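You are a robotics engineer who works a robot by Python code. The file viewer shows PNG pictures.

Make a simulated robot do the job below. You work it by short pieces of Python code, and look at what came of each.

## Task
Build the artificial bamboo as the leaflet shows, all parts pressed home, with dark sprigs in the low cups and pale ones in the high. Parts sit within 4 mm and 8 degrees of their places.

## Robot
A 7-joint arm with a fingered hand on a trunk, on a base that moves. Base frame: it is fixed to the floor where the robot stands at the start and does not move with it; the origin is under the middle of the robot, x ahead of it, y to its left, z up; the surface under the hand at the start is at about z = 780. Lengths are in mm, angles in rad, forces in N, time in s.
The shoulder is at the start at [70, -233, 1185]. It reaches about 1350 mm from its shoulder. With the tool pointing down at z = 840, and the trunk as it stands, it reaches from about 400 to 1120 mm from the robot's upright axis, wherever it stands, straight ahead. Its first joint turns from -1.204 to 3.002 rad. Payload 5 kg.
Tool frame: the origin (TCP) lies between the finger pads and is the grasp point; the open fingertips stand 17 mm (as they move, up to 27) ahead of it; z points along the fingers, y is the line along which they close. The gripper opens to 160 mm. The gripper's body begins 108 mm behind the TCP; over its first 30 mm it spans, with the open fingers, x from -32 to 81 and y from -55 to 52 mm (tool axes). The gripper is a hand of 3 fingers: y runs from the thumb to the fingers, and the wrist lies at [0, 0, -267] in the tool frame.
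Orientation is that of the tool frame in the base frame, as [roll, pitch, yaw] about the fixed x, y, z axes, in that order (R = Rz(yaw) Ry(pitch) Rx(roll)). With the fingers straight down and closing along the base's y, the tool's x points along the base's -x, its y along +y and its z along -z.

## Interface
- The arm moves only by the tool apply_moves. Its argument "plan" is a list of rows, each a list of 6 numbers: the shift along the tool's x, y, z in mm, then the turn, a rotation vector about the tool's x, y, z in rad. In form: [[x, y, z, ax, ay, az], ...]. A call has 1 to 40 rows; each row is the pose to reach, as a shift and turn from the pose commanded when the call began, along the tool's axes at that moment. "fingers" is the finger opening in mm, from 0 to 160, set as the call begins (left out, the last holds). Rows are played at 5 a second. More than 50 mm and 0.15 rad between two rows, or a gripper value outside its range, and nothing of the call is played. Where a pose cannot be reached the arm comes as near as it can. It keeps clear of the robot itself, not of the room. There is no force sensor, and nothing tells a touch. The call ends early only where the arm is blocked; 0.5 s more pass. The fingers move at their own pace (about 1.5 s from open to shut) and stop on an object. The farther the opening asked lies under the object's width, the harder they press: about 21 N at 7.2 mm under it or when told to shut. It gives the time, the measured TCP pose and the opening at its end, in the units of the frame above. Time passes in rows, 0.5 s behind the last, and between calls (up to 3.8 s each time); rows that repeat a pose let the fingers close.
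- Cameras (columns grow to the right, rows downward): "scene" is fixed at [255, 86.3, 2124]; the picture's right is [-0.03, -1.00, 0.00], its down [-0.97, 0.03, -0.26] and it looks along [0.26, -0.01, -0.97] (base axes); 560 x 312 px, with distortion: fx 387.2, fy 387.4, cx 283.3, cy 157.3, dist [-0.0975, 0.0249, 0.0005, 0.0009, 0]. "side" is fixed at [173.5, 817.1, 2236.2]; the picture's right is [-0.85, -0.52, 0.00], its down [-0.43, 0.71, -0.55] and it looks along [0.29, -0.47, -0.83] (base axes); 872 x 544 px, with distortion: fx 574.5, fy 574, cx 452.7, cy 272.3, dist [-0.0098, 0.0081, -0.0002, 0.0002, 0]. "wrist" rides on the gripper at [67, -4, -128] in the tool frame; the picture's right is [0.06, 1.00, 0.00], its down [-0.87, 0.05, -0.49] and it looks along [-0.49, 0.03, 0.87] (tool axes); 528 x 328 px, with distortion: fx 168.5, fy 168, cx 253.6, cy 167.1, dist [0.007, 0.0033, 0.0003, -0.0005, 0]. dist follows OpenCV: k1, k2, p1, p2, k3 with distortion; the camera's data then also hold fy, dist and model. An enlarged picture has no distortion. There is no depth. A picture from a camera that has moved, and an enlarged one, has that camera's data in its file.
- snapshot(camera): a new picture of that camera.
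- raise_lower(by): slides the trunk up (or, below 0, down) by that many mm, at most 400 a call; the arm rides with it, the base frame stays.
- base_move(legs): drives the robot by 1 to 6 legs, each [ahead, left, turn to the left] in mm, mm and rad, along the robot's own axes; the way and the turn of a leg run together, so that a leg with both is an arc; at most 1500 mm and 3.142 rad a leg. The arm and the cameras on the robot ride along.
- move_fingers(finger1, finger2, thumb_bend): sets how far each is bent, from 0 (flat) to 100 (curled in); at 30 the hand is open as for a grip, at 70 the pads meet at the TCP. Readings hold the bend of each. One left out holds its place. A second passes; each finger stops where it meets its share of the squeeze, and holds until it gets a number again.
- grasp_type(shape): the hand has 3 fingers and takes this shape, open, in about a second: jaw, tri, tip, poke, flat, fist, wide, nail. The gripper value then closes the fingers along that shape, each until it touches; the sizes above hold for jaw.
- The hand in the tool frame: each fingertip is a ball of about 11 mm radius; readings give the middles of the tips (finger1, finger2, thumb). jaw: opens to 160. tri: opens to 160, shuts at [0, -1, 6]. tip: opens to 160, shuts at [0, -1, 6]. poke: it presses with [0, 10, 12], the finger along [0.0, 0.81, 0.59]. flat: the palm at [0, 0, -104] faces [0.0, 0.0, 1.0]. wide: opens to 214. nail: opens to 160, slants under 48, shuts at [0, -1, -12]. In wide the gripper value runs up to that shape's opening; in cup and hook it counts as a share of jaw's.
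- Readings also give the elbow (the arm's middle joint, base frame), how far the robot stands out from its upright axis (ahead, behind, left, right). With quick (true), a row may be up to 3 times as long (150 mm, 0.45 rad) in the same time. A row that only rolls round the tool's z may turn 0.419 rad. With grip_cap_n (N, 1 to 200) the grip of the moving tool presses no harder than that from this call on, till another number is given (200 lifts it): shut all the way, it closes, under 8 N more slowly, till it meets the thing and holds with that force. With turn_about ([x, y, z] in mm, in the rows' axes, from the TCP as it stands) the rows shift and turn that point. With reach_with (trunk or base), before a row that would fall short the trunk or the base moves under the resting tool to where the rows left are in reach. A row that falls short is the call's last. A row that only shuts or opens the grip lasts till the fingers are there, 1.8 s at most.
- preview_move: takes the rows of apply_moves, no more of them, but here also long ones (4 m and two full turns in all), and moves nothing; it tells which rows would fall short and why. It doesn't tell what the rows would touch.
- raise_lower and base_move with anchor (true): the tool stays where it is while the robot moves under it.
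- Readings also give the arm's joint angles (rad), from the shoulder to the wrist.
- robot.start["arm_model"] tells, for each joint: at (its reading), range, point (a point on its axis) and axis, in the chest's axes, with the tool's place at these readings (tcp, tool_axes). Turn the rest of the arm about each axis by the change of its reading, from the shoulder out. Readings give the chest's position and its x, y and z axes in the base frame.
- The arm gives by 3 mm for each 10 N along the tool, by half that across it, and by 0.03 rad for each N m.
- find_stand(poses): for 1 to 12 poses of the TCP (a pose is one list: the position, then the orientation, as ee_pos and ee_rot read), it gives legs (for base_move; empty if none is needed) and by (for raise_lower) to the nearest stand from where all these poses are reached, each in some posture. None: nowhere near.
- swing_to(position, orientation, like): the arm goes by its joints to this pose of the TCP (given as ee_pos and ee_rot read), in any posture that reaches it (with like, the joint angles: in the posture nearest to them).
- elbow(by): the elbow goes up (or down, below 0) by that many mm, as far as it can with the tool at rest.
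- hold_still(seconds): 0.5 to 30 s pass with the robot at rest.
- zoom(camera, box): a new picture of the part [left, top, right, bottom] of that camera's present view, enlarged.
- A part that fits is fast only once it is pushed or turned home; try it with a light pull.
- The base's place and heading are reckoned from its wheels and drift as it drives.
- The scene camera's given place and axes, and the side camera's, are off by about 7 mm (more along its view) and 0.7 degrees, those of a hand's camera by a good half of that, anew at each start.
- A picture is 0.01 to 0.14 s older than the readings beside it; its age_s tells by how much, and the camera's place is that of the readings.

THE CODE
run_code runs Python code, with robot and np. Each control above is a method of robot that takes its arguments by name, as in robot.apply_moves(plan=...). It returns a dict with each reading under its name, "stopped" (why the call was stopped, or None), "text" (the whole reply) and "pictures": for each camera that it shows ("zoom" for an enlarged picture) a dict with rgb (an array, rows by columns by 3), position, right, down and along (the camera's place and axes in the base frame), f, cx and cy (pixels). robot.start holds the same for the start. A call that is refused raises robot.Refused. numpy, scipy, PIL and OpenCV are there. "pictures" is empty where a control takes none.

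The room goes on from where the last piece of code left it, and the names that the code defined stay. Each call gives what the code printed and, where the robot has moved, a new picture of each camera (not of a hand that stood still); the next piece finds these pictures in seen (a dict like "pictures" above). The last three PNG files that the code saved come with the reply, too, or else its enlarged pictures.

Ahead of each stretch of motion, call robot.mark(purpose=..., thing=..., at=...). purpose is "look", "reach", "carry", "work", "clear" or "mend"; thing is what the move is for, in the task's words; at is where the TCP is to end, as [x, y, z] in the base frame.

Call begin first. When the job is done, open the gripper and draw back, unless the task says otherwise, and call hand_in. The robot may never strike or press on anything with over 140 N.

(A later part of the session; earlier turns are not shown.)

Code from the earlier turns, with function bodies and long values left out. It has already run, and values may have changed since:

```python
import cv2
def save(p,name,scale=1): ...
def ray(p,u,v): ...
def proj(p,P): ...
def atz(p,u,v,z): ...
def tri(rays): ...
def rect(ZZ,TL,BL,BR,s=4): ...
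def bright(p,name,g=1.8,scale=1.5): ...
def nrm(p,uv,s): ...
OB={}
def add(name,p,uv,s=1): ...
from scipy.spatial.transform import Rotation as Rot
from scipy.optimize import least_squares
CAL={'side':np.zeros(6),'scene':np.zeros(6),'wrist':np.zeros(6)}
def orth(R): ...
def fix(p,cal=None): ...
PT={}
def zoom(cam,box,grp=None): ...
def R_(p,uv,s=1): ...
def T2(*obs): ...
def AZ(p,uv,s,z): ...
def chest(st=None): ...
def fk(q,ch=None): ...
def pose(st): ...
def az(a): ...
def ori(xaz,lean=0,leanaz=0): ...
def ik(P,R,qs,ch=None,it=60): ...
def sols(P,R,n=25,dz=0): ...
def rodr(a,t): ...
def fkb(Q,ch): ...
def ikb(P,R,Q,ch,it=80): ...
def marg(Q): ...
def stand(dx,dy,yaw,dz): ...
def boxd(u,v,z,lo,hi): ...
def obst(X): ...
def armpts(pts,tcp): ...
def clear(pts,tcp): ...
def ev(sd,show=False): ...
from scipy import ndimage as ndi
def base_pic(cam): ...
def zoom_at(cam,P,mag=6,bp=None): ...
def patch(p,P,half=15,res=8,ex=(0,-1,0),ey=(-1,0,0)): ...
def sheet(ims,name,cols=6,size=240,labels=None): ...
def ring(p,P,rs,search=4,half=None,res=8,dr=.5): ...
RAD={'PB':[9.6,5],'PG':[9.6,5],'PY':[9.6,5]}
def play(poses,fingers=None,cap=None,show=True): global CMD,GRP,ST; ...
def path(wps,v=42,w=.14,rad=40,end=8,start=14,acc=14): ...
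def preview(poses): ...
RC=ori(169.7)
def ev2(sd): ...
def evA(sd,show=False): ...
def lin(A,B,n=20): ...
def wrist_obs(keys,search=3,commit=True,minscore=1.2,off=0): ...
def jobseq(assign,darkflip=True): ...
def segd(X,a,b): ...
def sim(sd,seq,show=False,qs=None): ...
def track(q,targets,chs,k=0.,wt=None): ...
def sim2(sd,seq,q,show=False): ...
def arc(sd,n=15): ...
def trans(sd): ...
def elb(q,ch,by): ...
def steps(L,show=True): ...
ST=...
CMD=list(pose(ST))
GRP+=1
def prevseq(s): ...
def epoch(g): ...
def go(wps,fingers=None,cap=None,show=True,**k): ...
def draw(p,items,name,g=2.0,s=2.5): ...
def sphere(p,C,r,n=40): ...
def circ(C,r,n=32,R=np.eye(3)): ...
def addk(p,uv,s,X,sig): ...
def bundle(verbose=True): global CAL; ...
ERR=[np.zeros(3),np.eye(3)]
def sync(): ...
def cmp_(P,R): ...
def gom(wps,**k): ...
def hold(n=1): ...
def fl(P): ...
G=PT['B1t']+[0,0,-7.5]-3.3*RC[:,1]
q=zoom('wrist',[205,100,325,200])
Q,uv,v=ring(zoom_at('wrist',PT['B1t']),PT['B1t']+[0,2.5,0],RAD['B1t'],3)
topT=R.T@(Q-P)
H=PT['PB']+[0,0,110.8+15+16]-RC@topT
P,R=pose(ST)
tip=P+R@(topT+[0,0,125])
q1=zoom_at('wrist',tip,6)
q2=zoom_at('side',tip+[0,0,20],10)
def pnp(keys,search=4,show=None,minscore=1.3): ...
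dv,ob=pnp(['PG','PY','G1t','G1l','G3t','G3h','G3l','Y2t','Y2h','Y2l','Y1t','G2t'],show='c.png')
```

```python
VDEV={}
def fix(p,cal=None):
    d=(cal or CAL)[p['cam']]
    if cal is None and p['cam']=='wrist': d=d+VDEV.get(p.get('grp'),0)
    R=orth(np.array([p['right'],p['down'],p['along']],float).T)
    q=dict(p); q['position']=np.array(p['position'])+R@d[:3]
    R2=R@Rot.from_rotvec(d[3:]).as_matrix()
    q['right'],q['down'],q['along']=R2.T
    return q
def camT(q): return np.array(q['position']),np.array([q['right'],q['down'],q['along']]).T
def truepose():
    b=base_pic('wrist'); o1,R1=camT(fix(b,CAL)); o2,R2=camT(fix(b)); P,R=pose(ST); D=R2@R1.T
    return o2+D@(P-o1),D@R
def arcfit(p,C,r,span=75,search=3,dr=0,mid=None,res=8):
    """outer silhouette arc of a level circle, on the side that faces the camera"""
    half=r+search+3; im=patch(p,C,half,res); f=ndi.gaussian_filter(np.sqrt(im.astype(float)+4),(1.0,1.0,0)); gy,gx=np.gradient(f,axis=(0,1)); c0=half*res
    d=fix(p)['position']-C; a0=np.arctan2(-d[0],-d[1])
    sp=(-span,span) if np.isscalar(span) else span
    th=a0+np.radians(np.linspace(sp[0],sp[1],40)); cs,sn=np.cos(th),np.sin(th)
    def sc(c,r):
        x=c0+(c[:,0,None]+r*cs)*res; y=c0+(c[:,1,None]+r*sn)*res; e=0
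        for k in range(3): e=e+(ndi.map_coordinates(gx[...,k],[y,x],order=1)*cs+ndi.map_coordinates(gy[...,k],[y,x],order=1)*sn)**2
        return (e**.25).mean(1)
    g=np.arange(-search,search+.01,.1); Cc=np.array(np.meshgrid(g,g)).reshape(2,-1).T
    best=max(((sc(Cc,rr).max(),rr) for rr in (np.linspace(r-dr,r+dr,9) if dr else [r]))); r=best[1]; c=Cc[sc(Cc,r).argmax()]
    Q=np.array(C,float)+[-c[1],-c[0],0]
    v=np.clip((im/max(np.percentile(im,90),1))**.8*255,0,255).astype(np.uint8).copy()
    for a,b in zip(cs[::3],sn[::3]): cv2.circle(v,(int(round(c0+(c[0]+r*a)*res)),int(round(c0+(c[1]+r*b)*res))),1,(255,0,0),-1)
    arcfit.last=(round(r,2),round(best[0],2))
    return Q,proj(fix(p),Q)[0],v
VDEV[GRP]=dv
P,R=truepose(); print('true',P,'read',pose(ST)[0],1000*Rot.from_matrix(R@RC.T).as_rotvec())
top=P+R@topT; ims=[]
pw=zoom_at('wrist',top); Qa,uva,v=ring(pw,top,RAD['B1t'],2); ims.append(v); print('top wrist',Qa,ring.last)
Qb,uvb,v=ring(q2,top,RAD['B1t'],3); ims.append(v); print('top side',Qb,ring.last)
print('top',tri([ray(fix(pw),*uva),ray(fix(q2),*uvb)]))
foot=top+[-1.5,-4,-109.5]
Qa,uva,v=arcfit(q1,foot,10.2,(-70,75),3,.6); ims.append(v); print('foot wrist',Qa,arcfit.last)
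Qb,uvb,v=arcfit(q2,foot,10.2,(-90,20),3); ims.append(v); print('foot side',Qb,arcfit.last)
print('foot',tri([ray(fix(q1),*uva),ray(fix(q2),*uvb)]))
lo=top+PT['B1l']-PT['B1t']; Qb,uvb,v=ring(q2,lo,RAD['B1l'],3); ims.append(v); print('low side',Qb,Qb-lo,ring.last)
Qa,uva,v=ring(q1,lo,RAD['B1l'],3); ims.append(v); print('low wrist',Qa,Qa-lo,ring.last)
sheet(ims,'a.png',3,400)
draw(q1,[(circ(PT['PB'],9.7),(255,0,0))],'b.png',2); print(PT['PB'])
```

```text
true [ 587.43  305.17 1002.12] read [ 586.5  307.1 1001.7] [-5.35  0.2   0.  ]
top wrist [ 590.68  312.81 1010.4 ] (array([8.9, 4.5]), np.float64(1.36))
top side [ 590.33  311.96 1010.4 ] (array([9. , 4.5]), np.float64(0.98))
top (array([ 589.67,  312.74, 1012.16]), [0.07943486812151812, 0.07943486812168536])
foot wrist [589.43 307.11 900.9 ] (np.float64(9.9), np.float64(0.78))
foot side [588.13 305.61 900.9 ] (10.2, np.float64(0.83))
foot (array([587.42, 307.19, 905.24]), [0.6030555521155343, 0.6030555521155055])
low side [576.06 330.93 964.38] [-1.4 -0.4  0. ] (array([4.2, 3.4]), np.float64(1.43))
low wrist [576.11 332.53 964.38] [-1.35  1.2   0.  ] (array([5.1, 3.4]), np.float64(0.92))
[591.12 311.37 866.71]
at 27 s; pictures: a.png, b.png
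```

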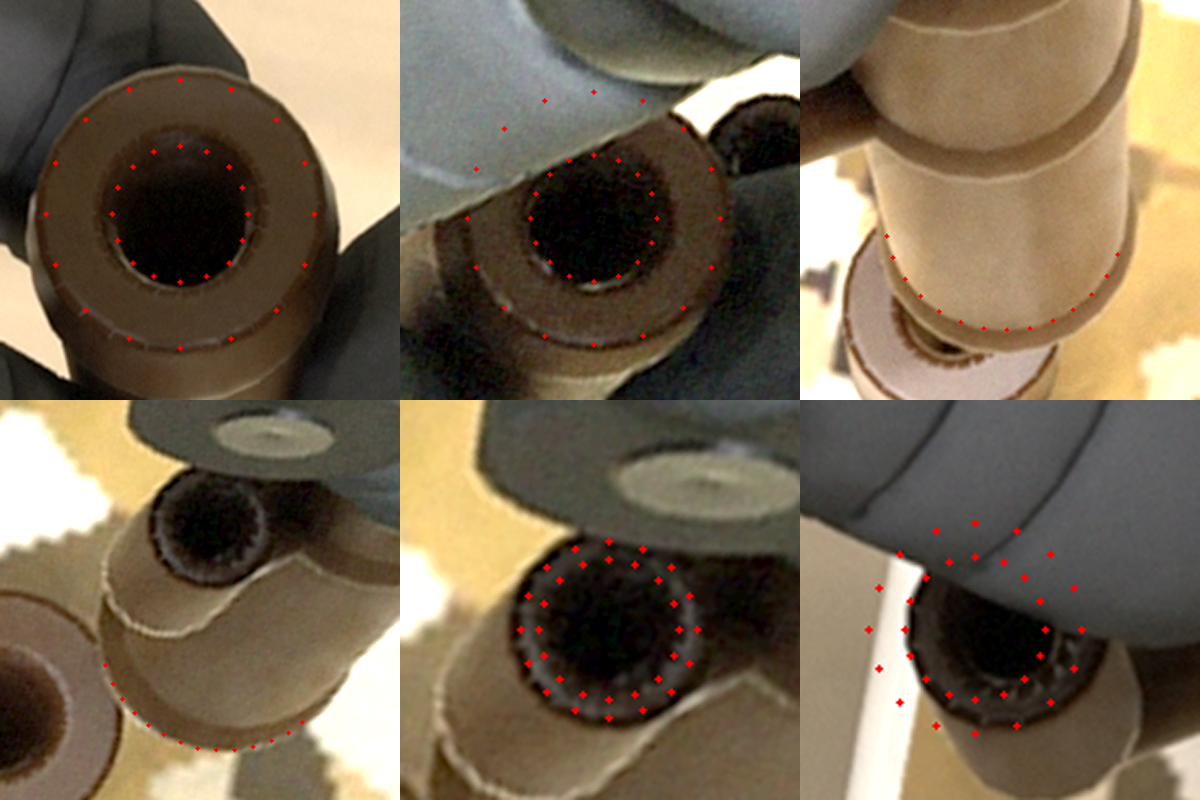

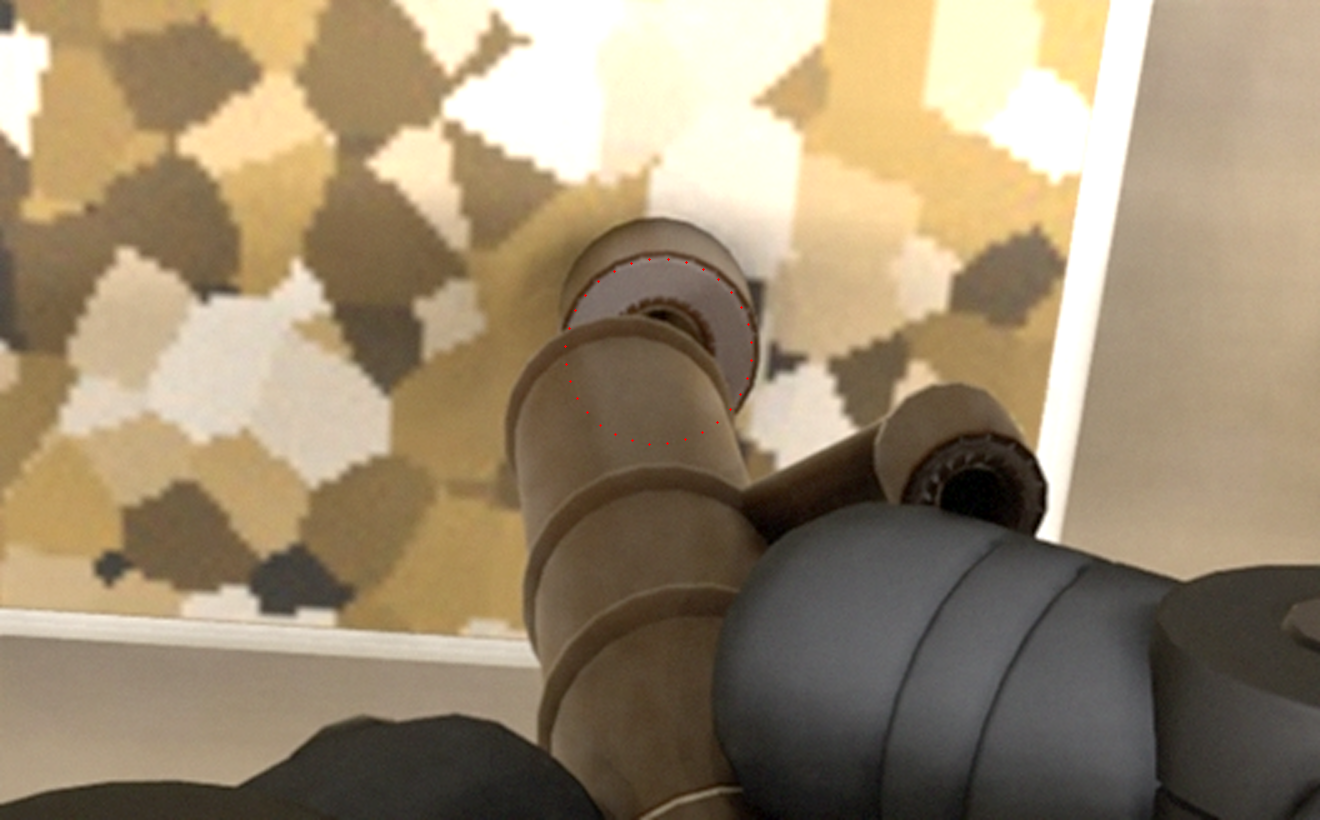

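```python
def fitcirc(p,pts,s,z,r=None):
    X=np.array([AZ(p,uv,s,z) for uv in pts])[:,:2]
    f=lambda x: np.linalg.norm(X-x[:2],axis=1)-(r or x[2])
    o=fix(p)['position'][:2]; d=X.mean(0)-o; x0=np.array([*(X.mean(0)+6*d/np.linalg.norm(d)),10.])
    sol=least_squares(f,x0); return np.array([*sol.x[:2],z]),(r or sol.x[2]),np.abs(sol.fun).max()
pw_=[(506,440),(514,392),(545,346),(585,323),(628,316),(670,327),(705,356),(727,393)]
for z in (901,903,905):
    a=fitcirc(q1,pw_,2.5,z); b=fitcirc(q2,[(655,436),(675,445),(700,447),(725,438),(744,420),(752,395)],1.5,z,a[1]); print(a,b)
# heights: the empty holder, seen from side and wrist
RAD['B1hold']=[8,5]
qs=zoom_at('side',PT['B1hold'],12); draw(qs,[(circ(PT['B1hold'],8.3),(255,0,0)),(circ(PT['B1hold']-[0,0,16],8.3),(0,0,255))],'a.png',2,1.2)
qc_=zoom_at('scene',PT['B1hold'],9); draw(qc_,[(circ(PT['B1hold'],8.3),(255,0,0)),(circ(PT['B1hold']-[0,0,16],8.3),(0,0,255))],'b.png',2,2)
```

```text
(array([588.07, 306.98, 901.  ]), np.float64(10.355466672532172), np.float64(0.10461140166202298)) (array([588.12, 305.38, 901.  ]), np.float64(10.355466672532172), np.float64(0.12984281872209813))
(array([587.45, 307.01, 903.  ]), np.float64(10.264040543610163), np.float64(0.10368781082670253)) (array([587.42, 306.2 , 903.  ]), np.float64(10.264040543610163), np.float64(0.09720370217372576))
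(array([586.82, 307.04, 905.  ]), np.float64(10.172614414642705), np.float64(0.10276421996899998)) (array([586.72, 307.02, 905.  ]), np.float64(10.172614414642705), np.float64(0.06387783441686423))
at 27 s; pictures: a.png, b.png
```

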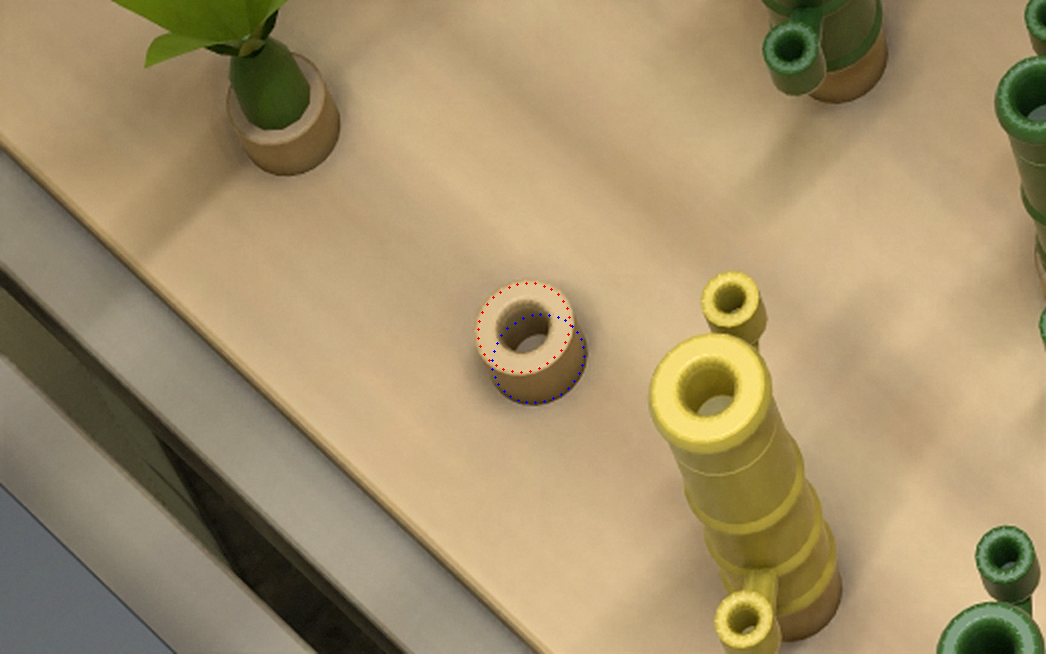

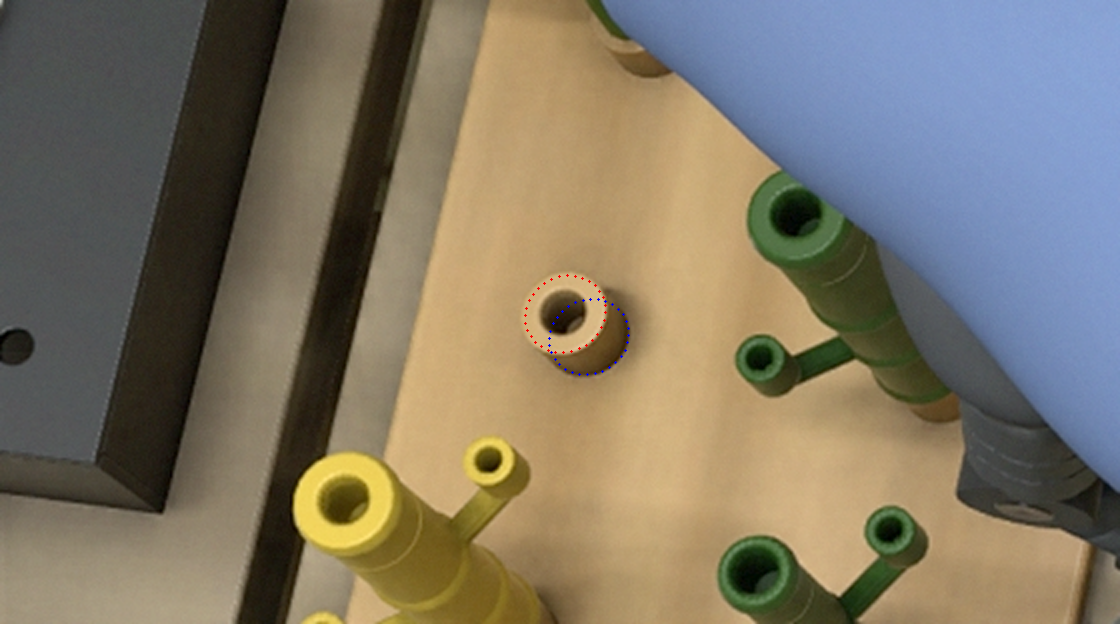

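```python
def frame(zax,xaz):
    z=np.array(zax,float)/np.linalg.norm(zax); x=az(xaz); x=x-z*(x@z); x/=np.linalg.norm(x); return np.array([x,np.cross(z,x),z]).T
pa=PT['PY']-PT['PB']; AZH=np.degrees(np.arctan2(pa[1],pa[0]))+45; print(AZH)
def rel_target(Cnow,Rnow,Cdes,Rdes):
    """commanded tool pose that takes the held part from its present to its wanted pose"""
    P,R=truepose(); D=Rdes@Rnow.T
    return CMD[0]+(np.array(Cdes)+D@(P-Cnow)-P), D@CMD[1]
Cn=np.array([586.8,307.0,905.]); Rn=frame(np.array([589.67,312.74,1012.2])-Cn,120.7-180)
Pt,Rt=truepose(); held=(Rt.T@(Cn-Pt),Rt.T@Rn)
tg=rel_target(Cn,Rn,PT['PB']+[0,0,2.5+14+4],frame([0,0,1],AZH))
go([tg],v=10,w=.04)
dv,ob=pnp(['PG','PY','G1l','G3t','G3h','G3l','Y2t','Y2h','Y2l'],search=3.5); VDEV[GRP]=dv
Pt,Rt=truepose(); Cn=Pt+Rt@held[0]; Rn=Rt@held[1]; print('foot',Cn,Cn-PT['PB'],Rn[:,2])
q1=zoom_at('wrist',Cn,6); q2=zoom_at('side',Cn,12)
it=[(circ(PT['PB'],9.7),(255,0,0)),(circ(Cn,10.2),(0,0,255))]
draw(q1,it,'a.png',2); draw(q2,it,'b.png',2.5,1.5)
```

```text
-55.63132401420221
t 28.3 rows 3 tcp [590.7 306.8 983.9] err [0.97 0.94 0.75] rot err(mrad) [-3.  0.  4.] gap 7.2 q [ 0.29  1.91 -0.69  2.21 -1.03  0.05  0.98] elb [ 294.   48. 1548.]
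PG [0.25 1.6  0.  ] (array([9.9, 5.5]), np.float64(1.82))
PY [0.1 1.4 0. ] (array([10.1,  4.8]), np.float64(1.77))
G1l [0.3  2.55 0.  ] (array([4.4, 2.5]), np.float64(1.73))
G3t [0.15 2.45 0.  ] (array([6.6, 4.5]), np.float64(1.7))
G3h [0.25 2.35 0.  ] (array([4.4, 2.5]), np.float64(1.78))
G3l [0.05 2.4  0.  ] (array([4.4, 2.5]), np.float64(1.86))
Y2t [0.  2.7 0. ] (array([8.3, 5.1]), np.float64(2.63))
Y2h [-0.1  2.4  0. ] (array([4.8, 2.5]), np.float64(2.3))
Y2l [-0.15  2.35  0.  ] (array([4.7, 2.5]), np.float64(2.28))
view dev [-1.824  -0.1597  0.6275  0.0001 -0.0007  0.0003] cost 3.7
foot [592.31 312.04 886.31] [ 1.19  0.67 19.6 ] [-0. -0.  1.]
at 28 s; pictures: scene, wrist, side, a.png, b.png
```

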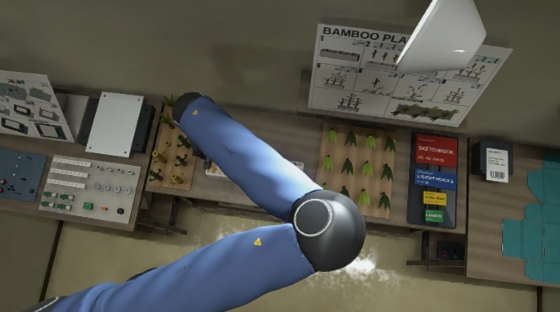

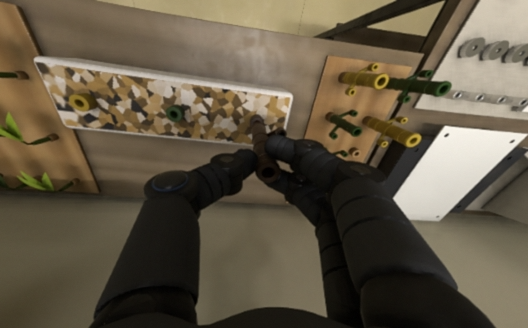

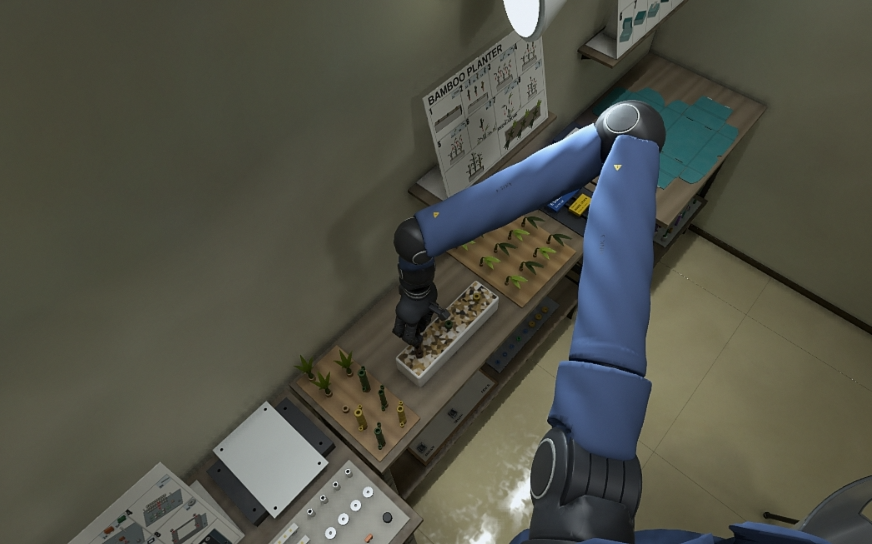

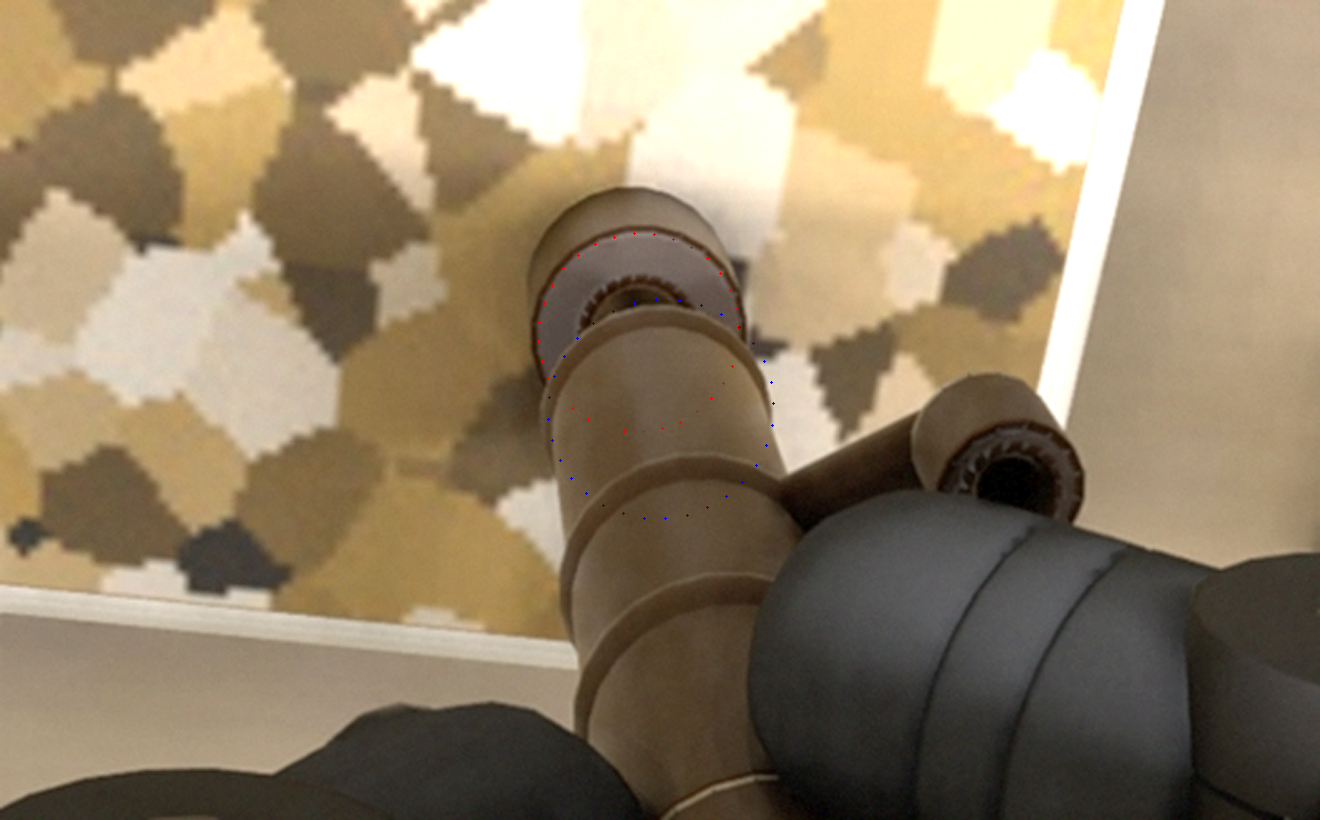

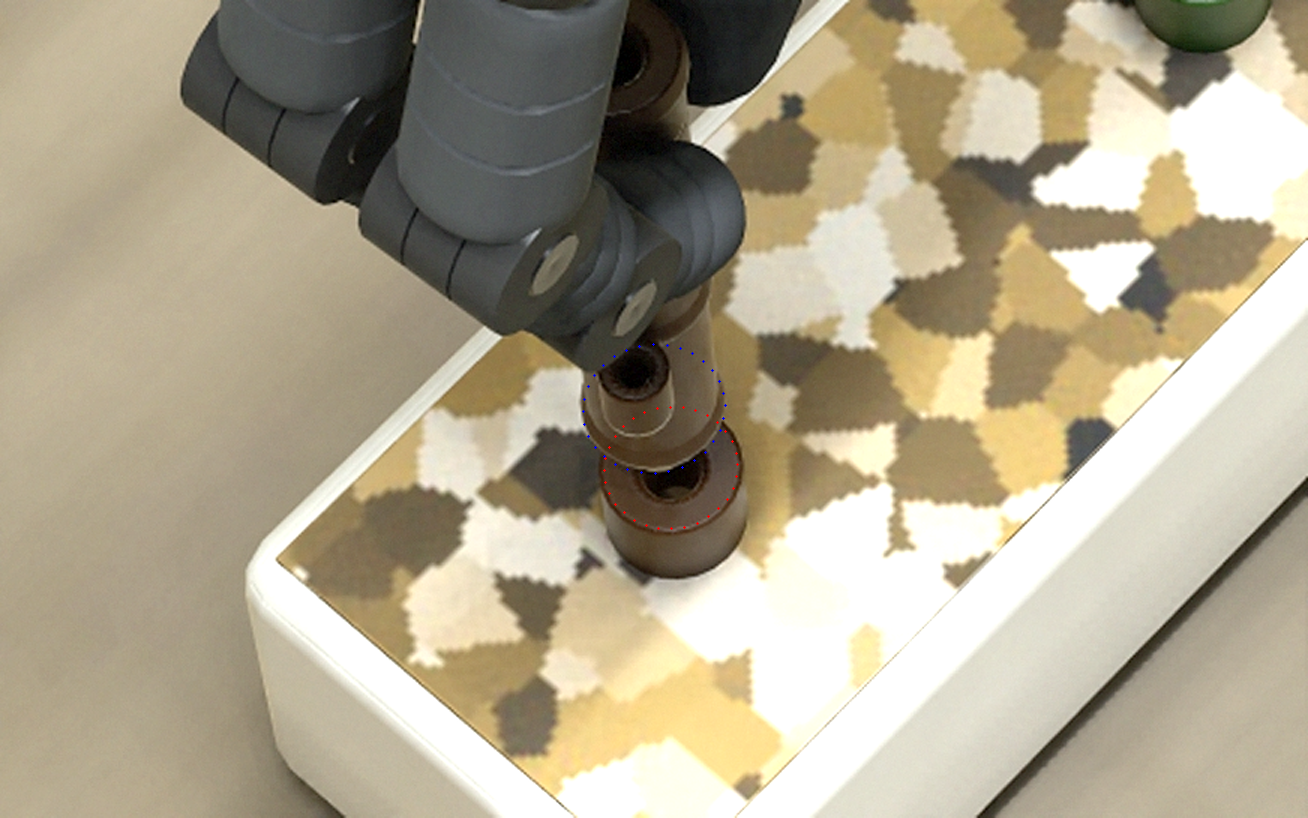

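```python
robot.mark(purpose='work',thing='brown cane: press into the planter',at=fl(pose(ST)[0]-[0,0,18]))
C0=CMD[0].copy(); R0=CMD[1].copy(); p0=pose(ST)[0]; d=np.array([-1.4,-.4,0])
play([(C0+d+[0,0,-z],R0) for z in (1.5,5,9,13,16,18.5)])
print('moved',pose(ST)[0]-p0)
dv,ob=pnp(['PG','PY','G3t','G3h','Y2t','Y2h'],search=3.5); VDEV[GRP]=dv
Pt,Rt=truepose(); Cn=Pt+Rt@held[0]; Rn=Rt@held[1]; print('foot',Cn,Cn-PT['PB'],Rn[:,2])
q1=zoom_at('wrist',Cn,6); q2=zoom_at('side',Cn,12)
it=[(circ(PT['PB'],9.7),(255,0,0)),(circ(Cn,10.2),(0,0,255))]
draw(q1,it,'a.png',2); draw(q2,it,'b.png',2.5,1.5)
```

```text
t 29.8 rows 6 tcp [588.5 305.1 966.3] err [ 0.17 -0.36  1.65] rot err(mrad) [-4.  1.  2.] gap 7.2 q [ 0.28  1.89 -0.71  2.2  -1.01  0.02  0.97] elb [ 299.   47. 1537.]
moved [ -2.2  -1.7 -17.6]
PG [0.05 1.4  0.  ] (array([9.9, 5.5]), np.float64(1.69))
PY [0.  1.1 0. ] (array([10.1,  4.9]), np.float64(1.77))
G3t [0.   2.25 0.  ] (array([6.6, 4.6]), np.float64(1.69))
G3h [0.  2.1 0. ] (array([4.4, 2.5]), np.float64(1.86))
Y2t [-0.2   2.35  0.  ] (array([8.3, 5.1]), np.float64(2.67))
Y2h [-0.3  2.1  0. ] (array([4.8, 2.5]), np.float64(2.28))
view dev [-1.4835 -0.3158  0.6023 -0.0013 -0.0009  0.0003] cost 1.3
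foot [590.19 310.52 868.76] [-0.93 -0.85  2.05] [-0.  0.  1.]
at 30 s; pictures: scene, wrist, side, a.png, b.png
```

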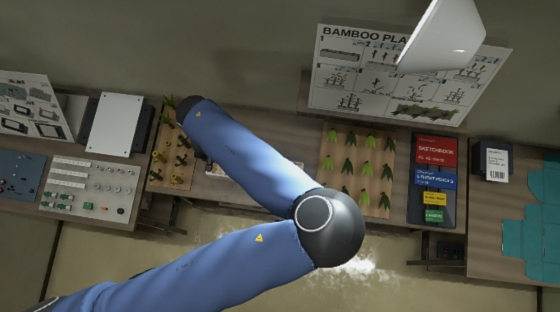

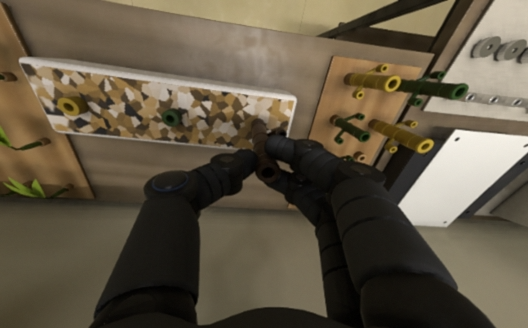

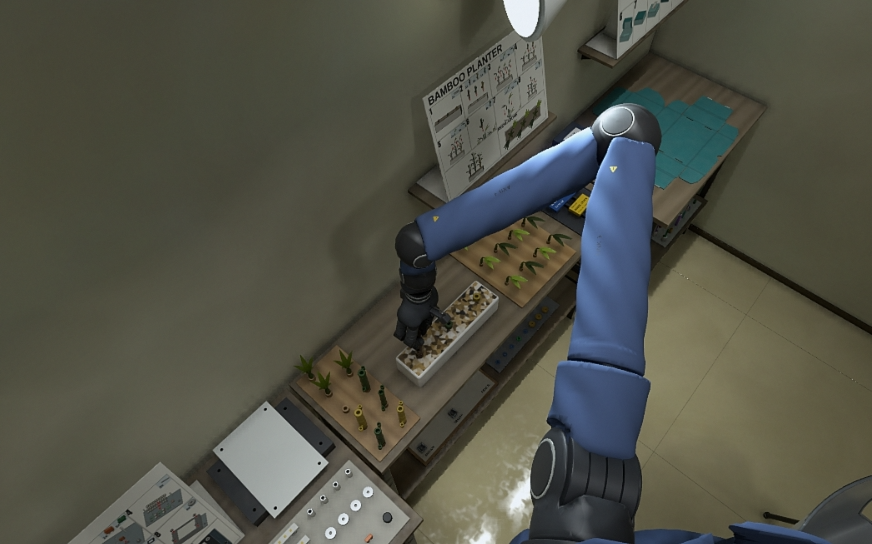

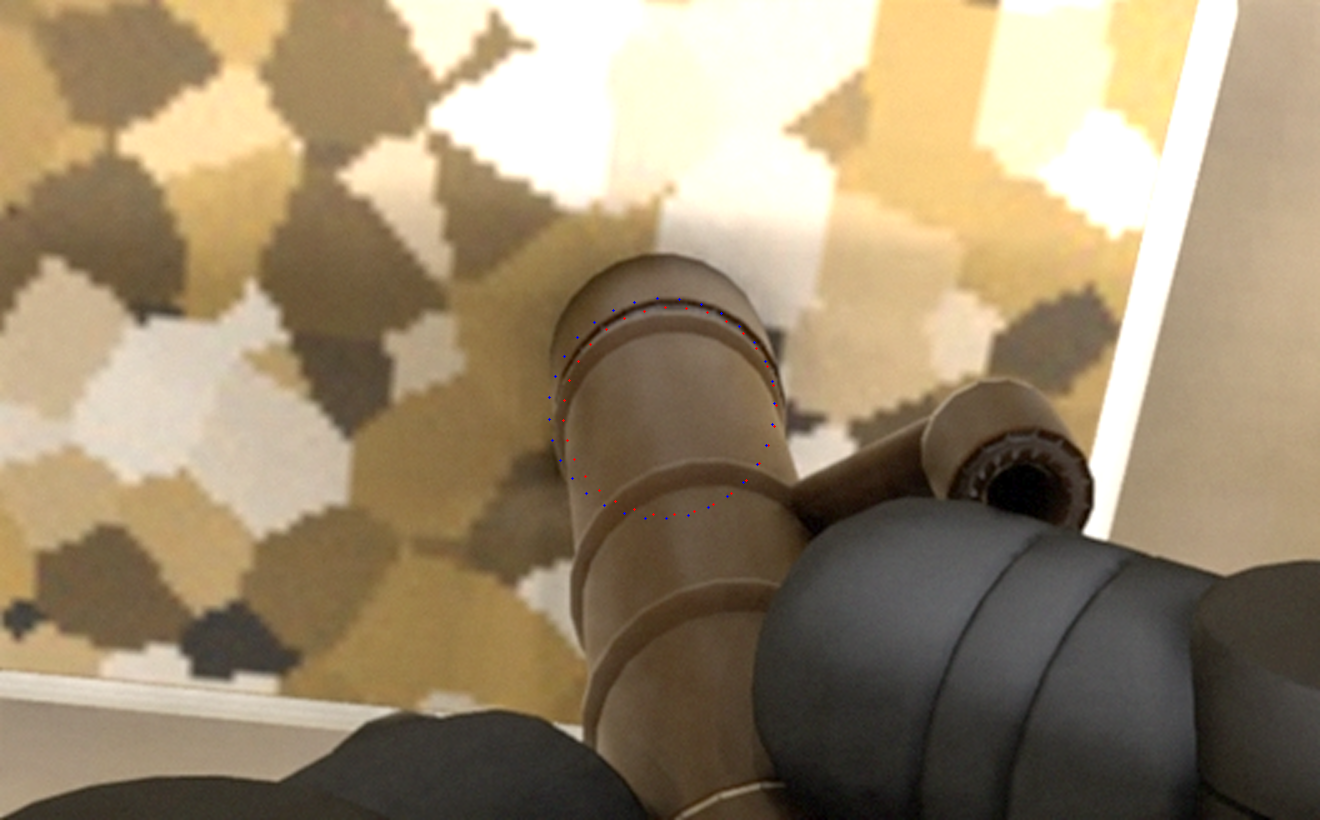

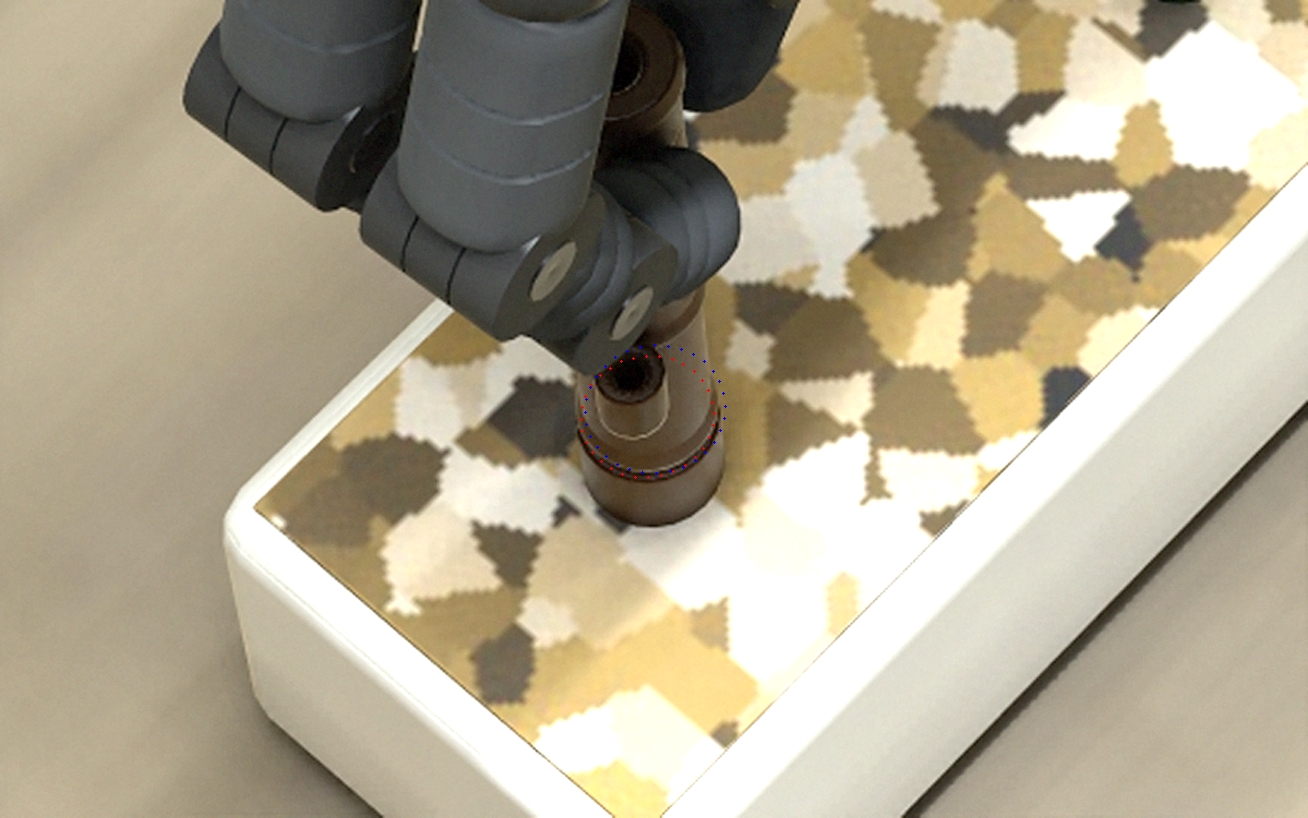

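```python
C1=CMD[0].copy(); p1=pose(ST)[0]
play([(C1+[.3,.4,-z],R0) for z in (2,4,5)])
print('moved',pose(ST)[0]-p1,ST['fingertips'])
dv,ob=pnp(['PG','PY','G3t','G3h','Y2t','Y2h'],search=3.5); VDEV[GRP]=dv
Pt,Rt=truepose(); Cn=Pt+Rt@held[0]; Rn=Rt@held[1]; print('foot',Cn,Cn-PT['PB'],Rn[:,2])
top=Cn+[0,0,107.3]; pw=zoom_at('wrist',top); Qa,uva,v=ring(pw,top,RAD['B1t'],2); q2=zoom_at('side',Cn,12); q3=zoom_at('side',top,12); Qb,uvb,v2=ring(q3,top,RAD['B1t'],3)
print(Qa,Qb,tri([ray(fix(pw),*uva),ray(fix(q3),*uvb)]))
q1=zoom_at('wrist',Cn,6)
it=[(circ(PT['PB'],9.7),(255,0,0)),(circ(Cn,10.2),(0,0,255))]
draw(q1,it,'a.png',2); draw(q2,it,'b.png',2.5,1.5)
```

```text
t 30.6 rows 3 tcp [588.6 306.8 964.9] err [-0.03  0.94  5.25] rot err(mrad) [-3. -2.  3.] gap 7.6 q [ 0.28  1.89 -0.71  2.2  -1.01  0.02  0.96] elb [ 300.   44. 1535.]
moved [ 0.1  1.7 -1.4] [[14.6, 12.8, 4.8], [-14.8, 14.2, 5.6], [0.2, -11.7, 3.9]]
PG [0.3  0.25 0.  ] (array([9.9, 5.5]), np.float64(1.67))
PY [ 0.05 -0.5   0.  ] (array([10.1,  4.9]), np.float64(1.69))
G3t [0.75 1.7  0.  ] (array([6.6, 4.6]), np.float64(1.67))
G3h [0.7  1.45 0.  ] (array([4.4, 2.5]), np.float64(1.85))
Y2t [0.45 1.95 0.  ] (array([8.3, 5.1]), np.float64(2.66))
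Y2h [0.3 1.6 0. ] (array([4.8, 2.5]), np.float64(2.29))
view dev [-1.0246 -0.9734  0.9723 -0.0015  0.0008 -0.0006] cost 1.4
foot [590.28 313.14 866.77] [-0.84  1.77  0.07] [-0. -0.  1.]
[592.68 311.74 974.07] [591.88 310.09 974.07] (array([590.82, 311.35, 977.03]), [0.10036210298679331, 0.1003621029867979])
at 31 s; pictures: scene, wrist, side, a.png, b.png
```

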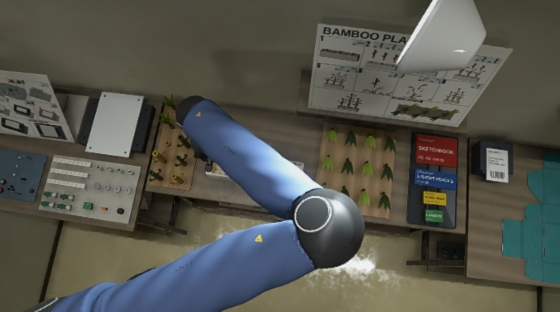

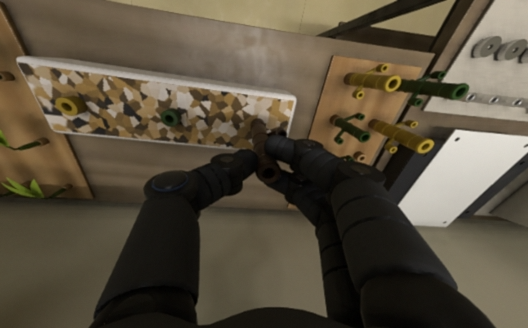

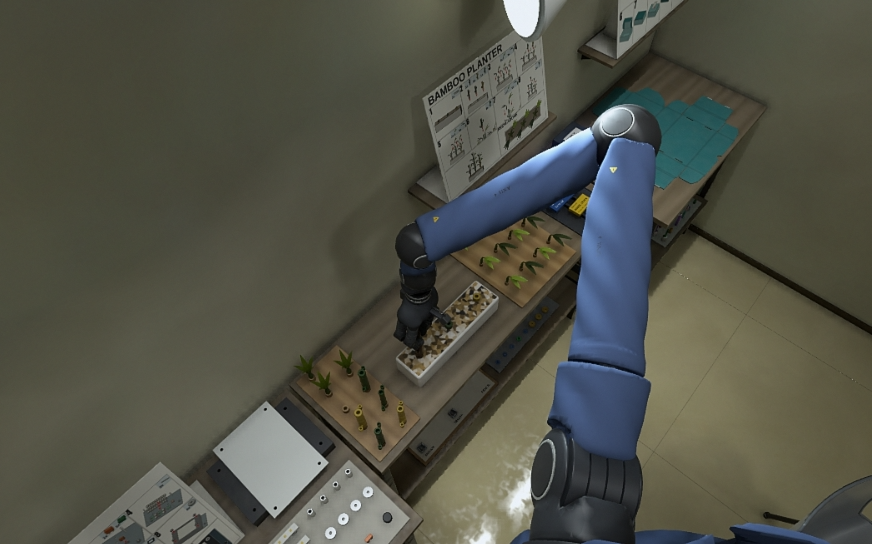

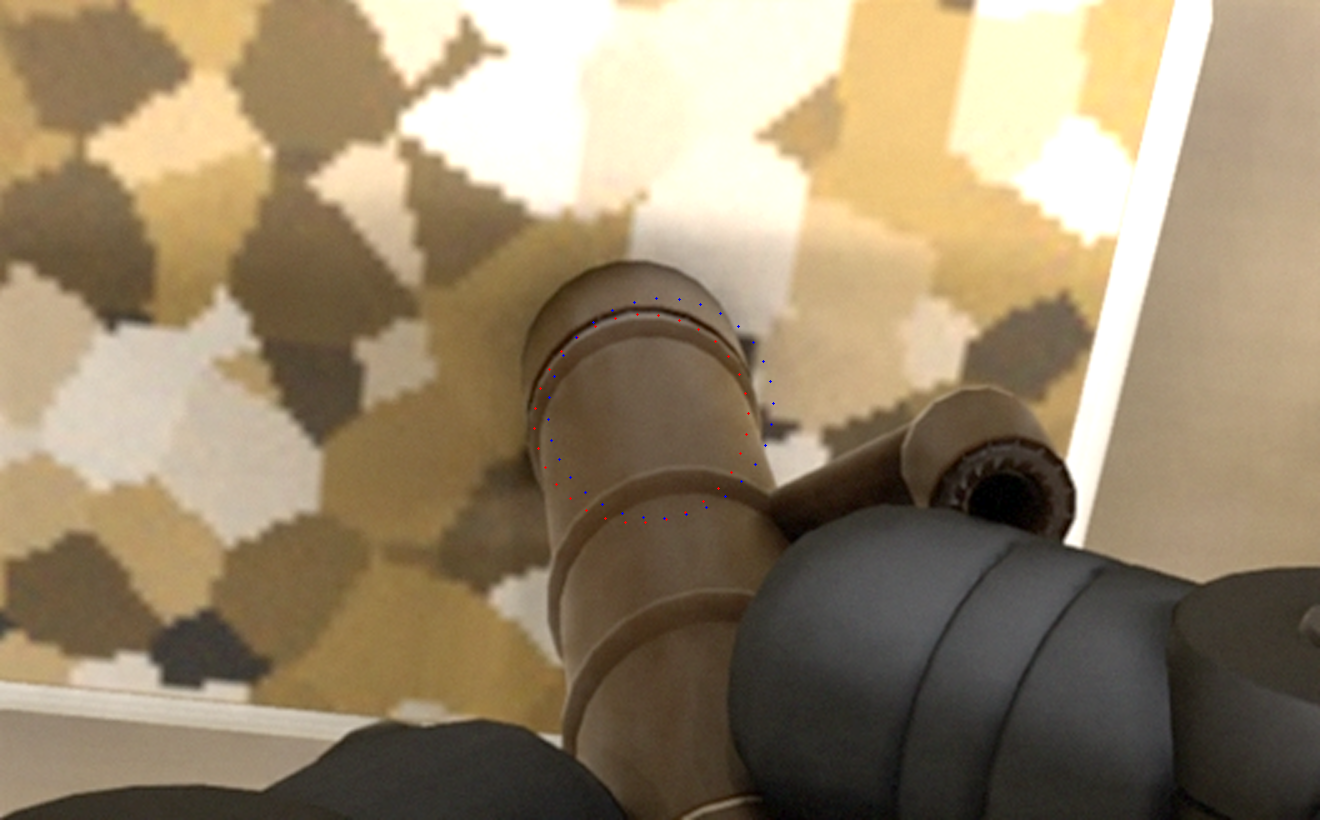

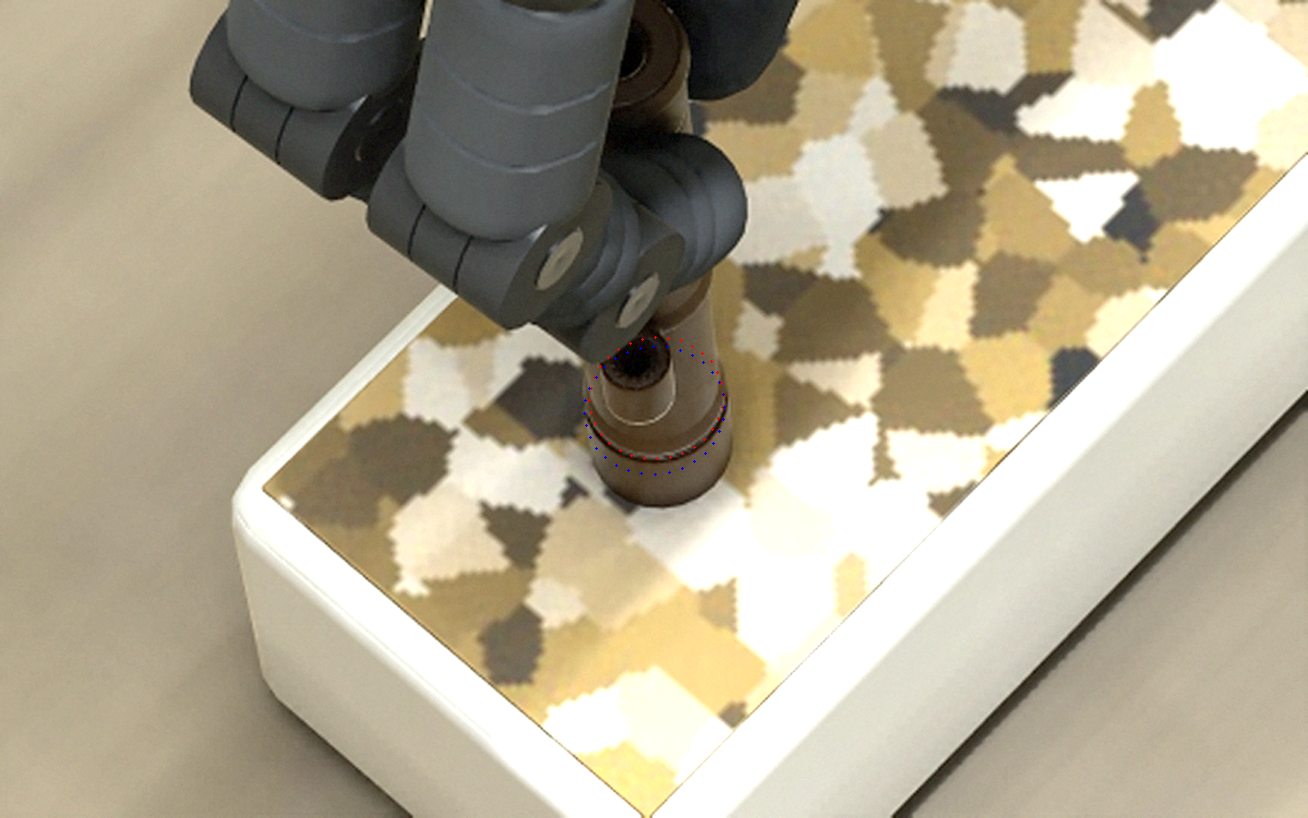

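```python
def top_tri(top,rad,s=2.5):
    pw=zoom_at('wrist',top); Qa,uva,v=ring(pw,top,rad,s); a=ring.last; q3=zoom_at('side',top,8); Qb,uvb,v2=ring(q3,top,rad,s)
    X,e=tri([ray(fix(pw),*uva),ray(fix(q3),*uvb)]); print('top',X,round(e[0],2),a,ring.last); return X,[v,v2]
play([(C1+[.3,.2,z],R0) for z in (0,3.5)])
dv,ob=pnp(['PG','PY','G3t','G3h','Y2t','Y2h'],search=3.5); VDEV[GRP]=dv
X,v=top_tri(np.array([591,311.4,977.5]),RAD['B1t']); print(truepose()[0]); sheet(v,'a.png',2,300)
```

```text
t 31.2 rows 2 tcp [588.4 305.4 966.2] err [-0.23 -0.26 -1.95] rot err(mrad) [-3.  2.  3.] gap 7.5 q [ 0.28  1.89 -0.71  2.2  -1.01  0.03  0.97] elb [ 299.   45. 1538.]
PG [-1.4   0.15  0.  ] (array([9.9, 5.5]), np.float64(1.68))
PY [-1.5 -0.1  0. ] (array([10.1,  4.8]), np.float64(1.75))
G3t [-1.5  0.3  0. ] (array([6.5, 4.5]), np.float64(1.7))
G3h [-1.55  0.3   0.  ] (array([4.4, 2.5]), np.float64(1.83))
Y2t [-1.45  0.55  0.  ] (array([8.2, 5.1]), np.float64(2.64))
Y2h [-1.65  0.35  0.  ] (array([4.8, 2.5]), np.float64(2.34))
view dev [-0.3222  0.5271  0.7843 -0.0032  0.0005  0.0002] cost 1.3
top [590.97 311.28 977.22] 0.13 (array([8.9, 4.5]), np.float64(1.54)) (array([8.7, 5.4]), np.float64(0.67))
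[589.63 305.09 966.01]
at 31 s; pictures: scene, wrist, side, a.png
```

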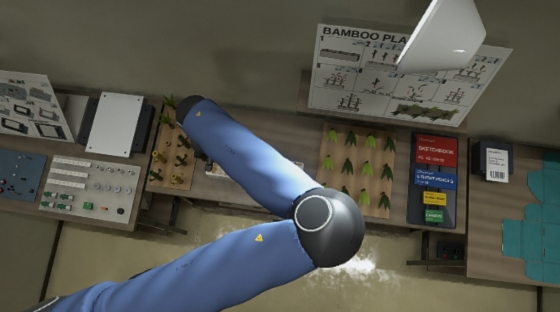

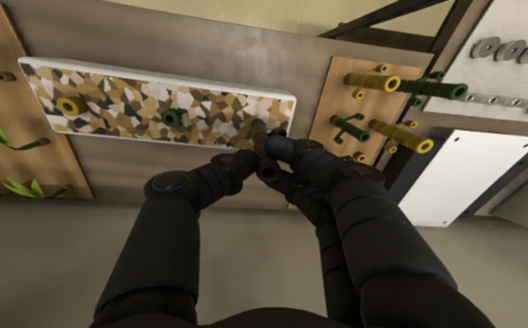

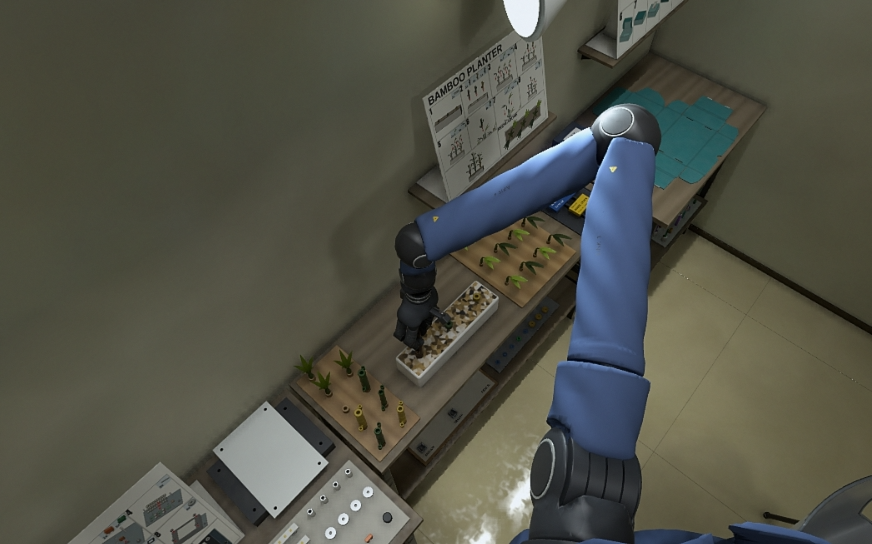

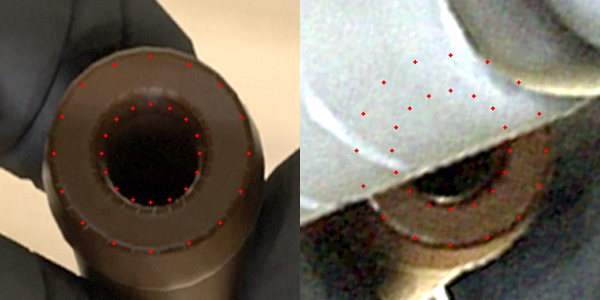

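```python
TRUE=[]
def fixview(keys,search=3.5,show=None,quiet=True):
    import io,contextlib
    buf=io.StringIO()
    with contextlib.redirect_stdout(buf): dv,ob=pnp(keys,search,show)
    if not quiet: print(buf.getvalue())
    VDEV[GRP]=dv; P,R=truepose(); TRUE.append((CMD[0].copy(),CMD[1].copy(),P,R,pose(ST)[0]))
    print(buf.getvalue().split('\n')[-2],len(ob),'rings; true',P,'true-cmd',P-CMD[0],(1000*Rot.from_matrix(R@CMD[1].T).as_rotvec()).round())
    return P,R
def tsync():
    P,R=truepose(); ERR[0]=P-CMD[0]; ERR[1]=R@CMD[1].T
ERR[0]=np.array([0.5,-1.2,0.]); ERR[1]=Rot.from_rotvec([-.003,0,.002]).as_matrix()
BOARD={k:PT[k].copy() for k in RAD}
for s in 'thl': OB.pop('B1'+s)
G=PT['G1t']+[0,0,-8]-RC@[-1.5,6.5,0]
robot.mark(purpose='clear',thing='brown cane',at=fl(CMD[0]+[0,0,40]))
c=CMD[0]+[0,0,-2.5]
play([(c,CMD[1])],fingers=44)
robot.mark(purpose='reach',thing='thick green cane',at=fl(G))
gom([(c+[0,0,55],RC),(G+[0,0,110],RC),(G,RC)],rad=[25,55])
P,R=fixview(['PB0'][:0]+['G1t','G1l','G3t','G3h','G3l','Y1t','Y1h','Y1l','Y2t','Y2h'],show='a.png',quiet=False)
print('cane in tool',R.T@(PT['G1t']-P))
```

```text
t 31.9 rows 1 tcp [588.3 305.5 966.6] err [-0.33 -0.16  0.95] rot err(mrad) [-5.  2.  2.] gap 11.2 q [ 0.28  1.89 -0.71  2.2  -1.01  0.02  0.97] elb [ 296.   46. 1539.]
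t 36.2 rows 11 tcp [674.  440.5 890.6] err [ 1.91  1.31 -0.37] rot err(mrad) [-2. -4.  0.] gap 45.1 q [-0.82  2.04  0.22  2.08 -0.85 -0.02  1.31] elb [ 499.  172. 1534.]
G1t [-0.85  1.3   0.  ] (array([8.9, 4.5]), np.float64(1.64))
G1l [-0.9   1.35  0.  ] (array([4.4, 3. ]), np.float64(2.09))
G3t [-1.05  1.25  0.  ] (array([6.4, 5.5]), np.float64(2.56))
G3h [-1.05  1.2   0.  ] (array([4.3, 3.4]), np.float64(2.54))
G3l [-1.1   1.35  0.  ] (array([4.3, 3.4]), np.float64(2.73))
Y1t [-1.1  1.7  0. ] (array([9.6, 5.1]), np.float64(2.36))
Y1h [-1.05  1.45  0.  ] (array([4.7, 2.5]), np.float64(2.26))
Y1l [-1.1   1.65  0.  ] (array([5. , 2.8]), np.float64(2.74))
view dev [-0.9512  0.9193  1.0998  0.0007 -0.0011  0.    ] cost 1.4

view dev [-0.9512  0.9193  1.0998  0.0007 -0.0011  0.    ] cost 1.4 8 rings; true [675.12 439.24 890.04] true-cmd [ 3.02  0.05 -0.93] [-3. -3. -0.]
cane in tool [ 0.74  4.82 -8.93]
at 36 s; pictures: scene, wrist, side, a.png
```

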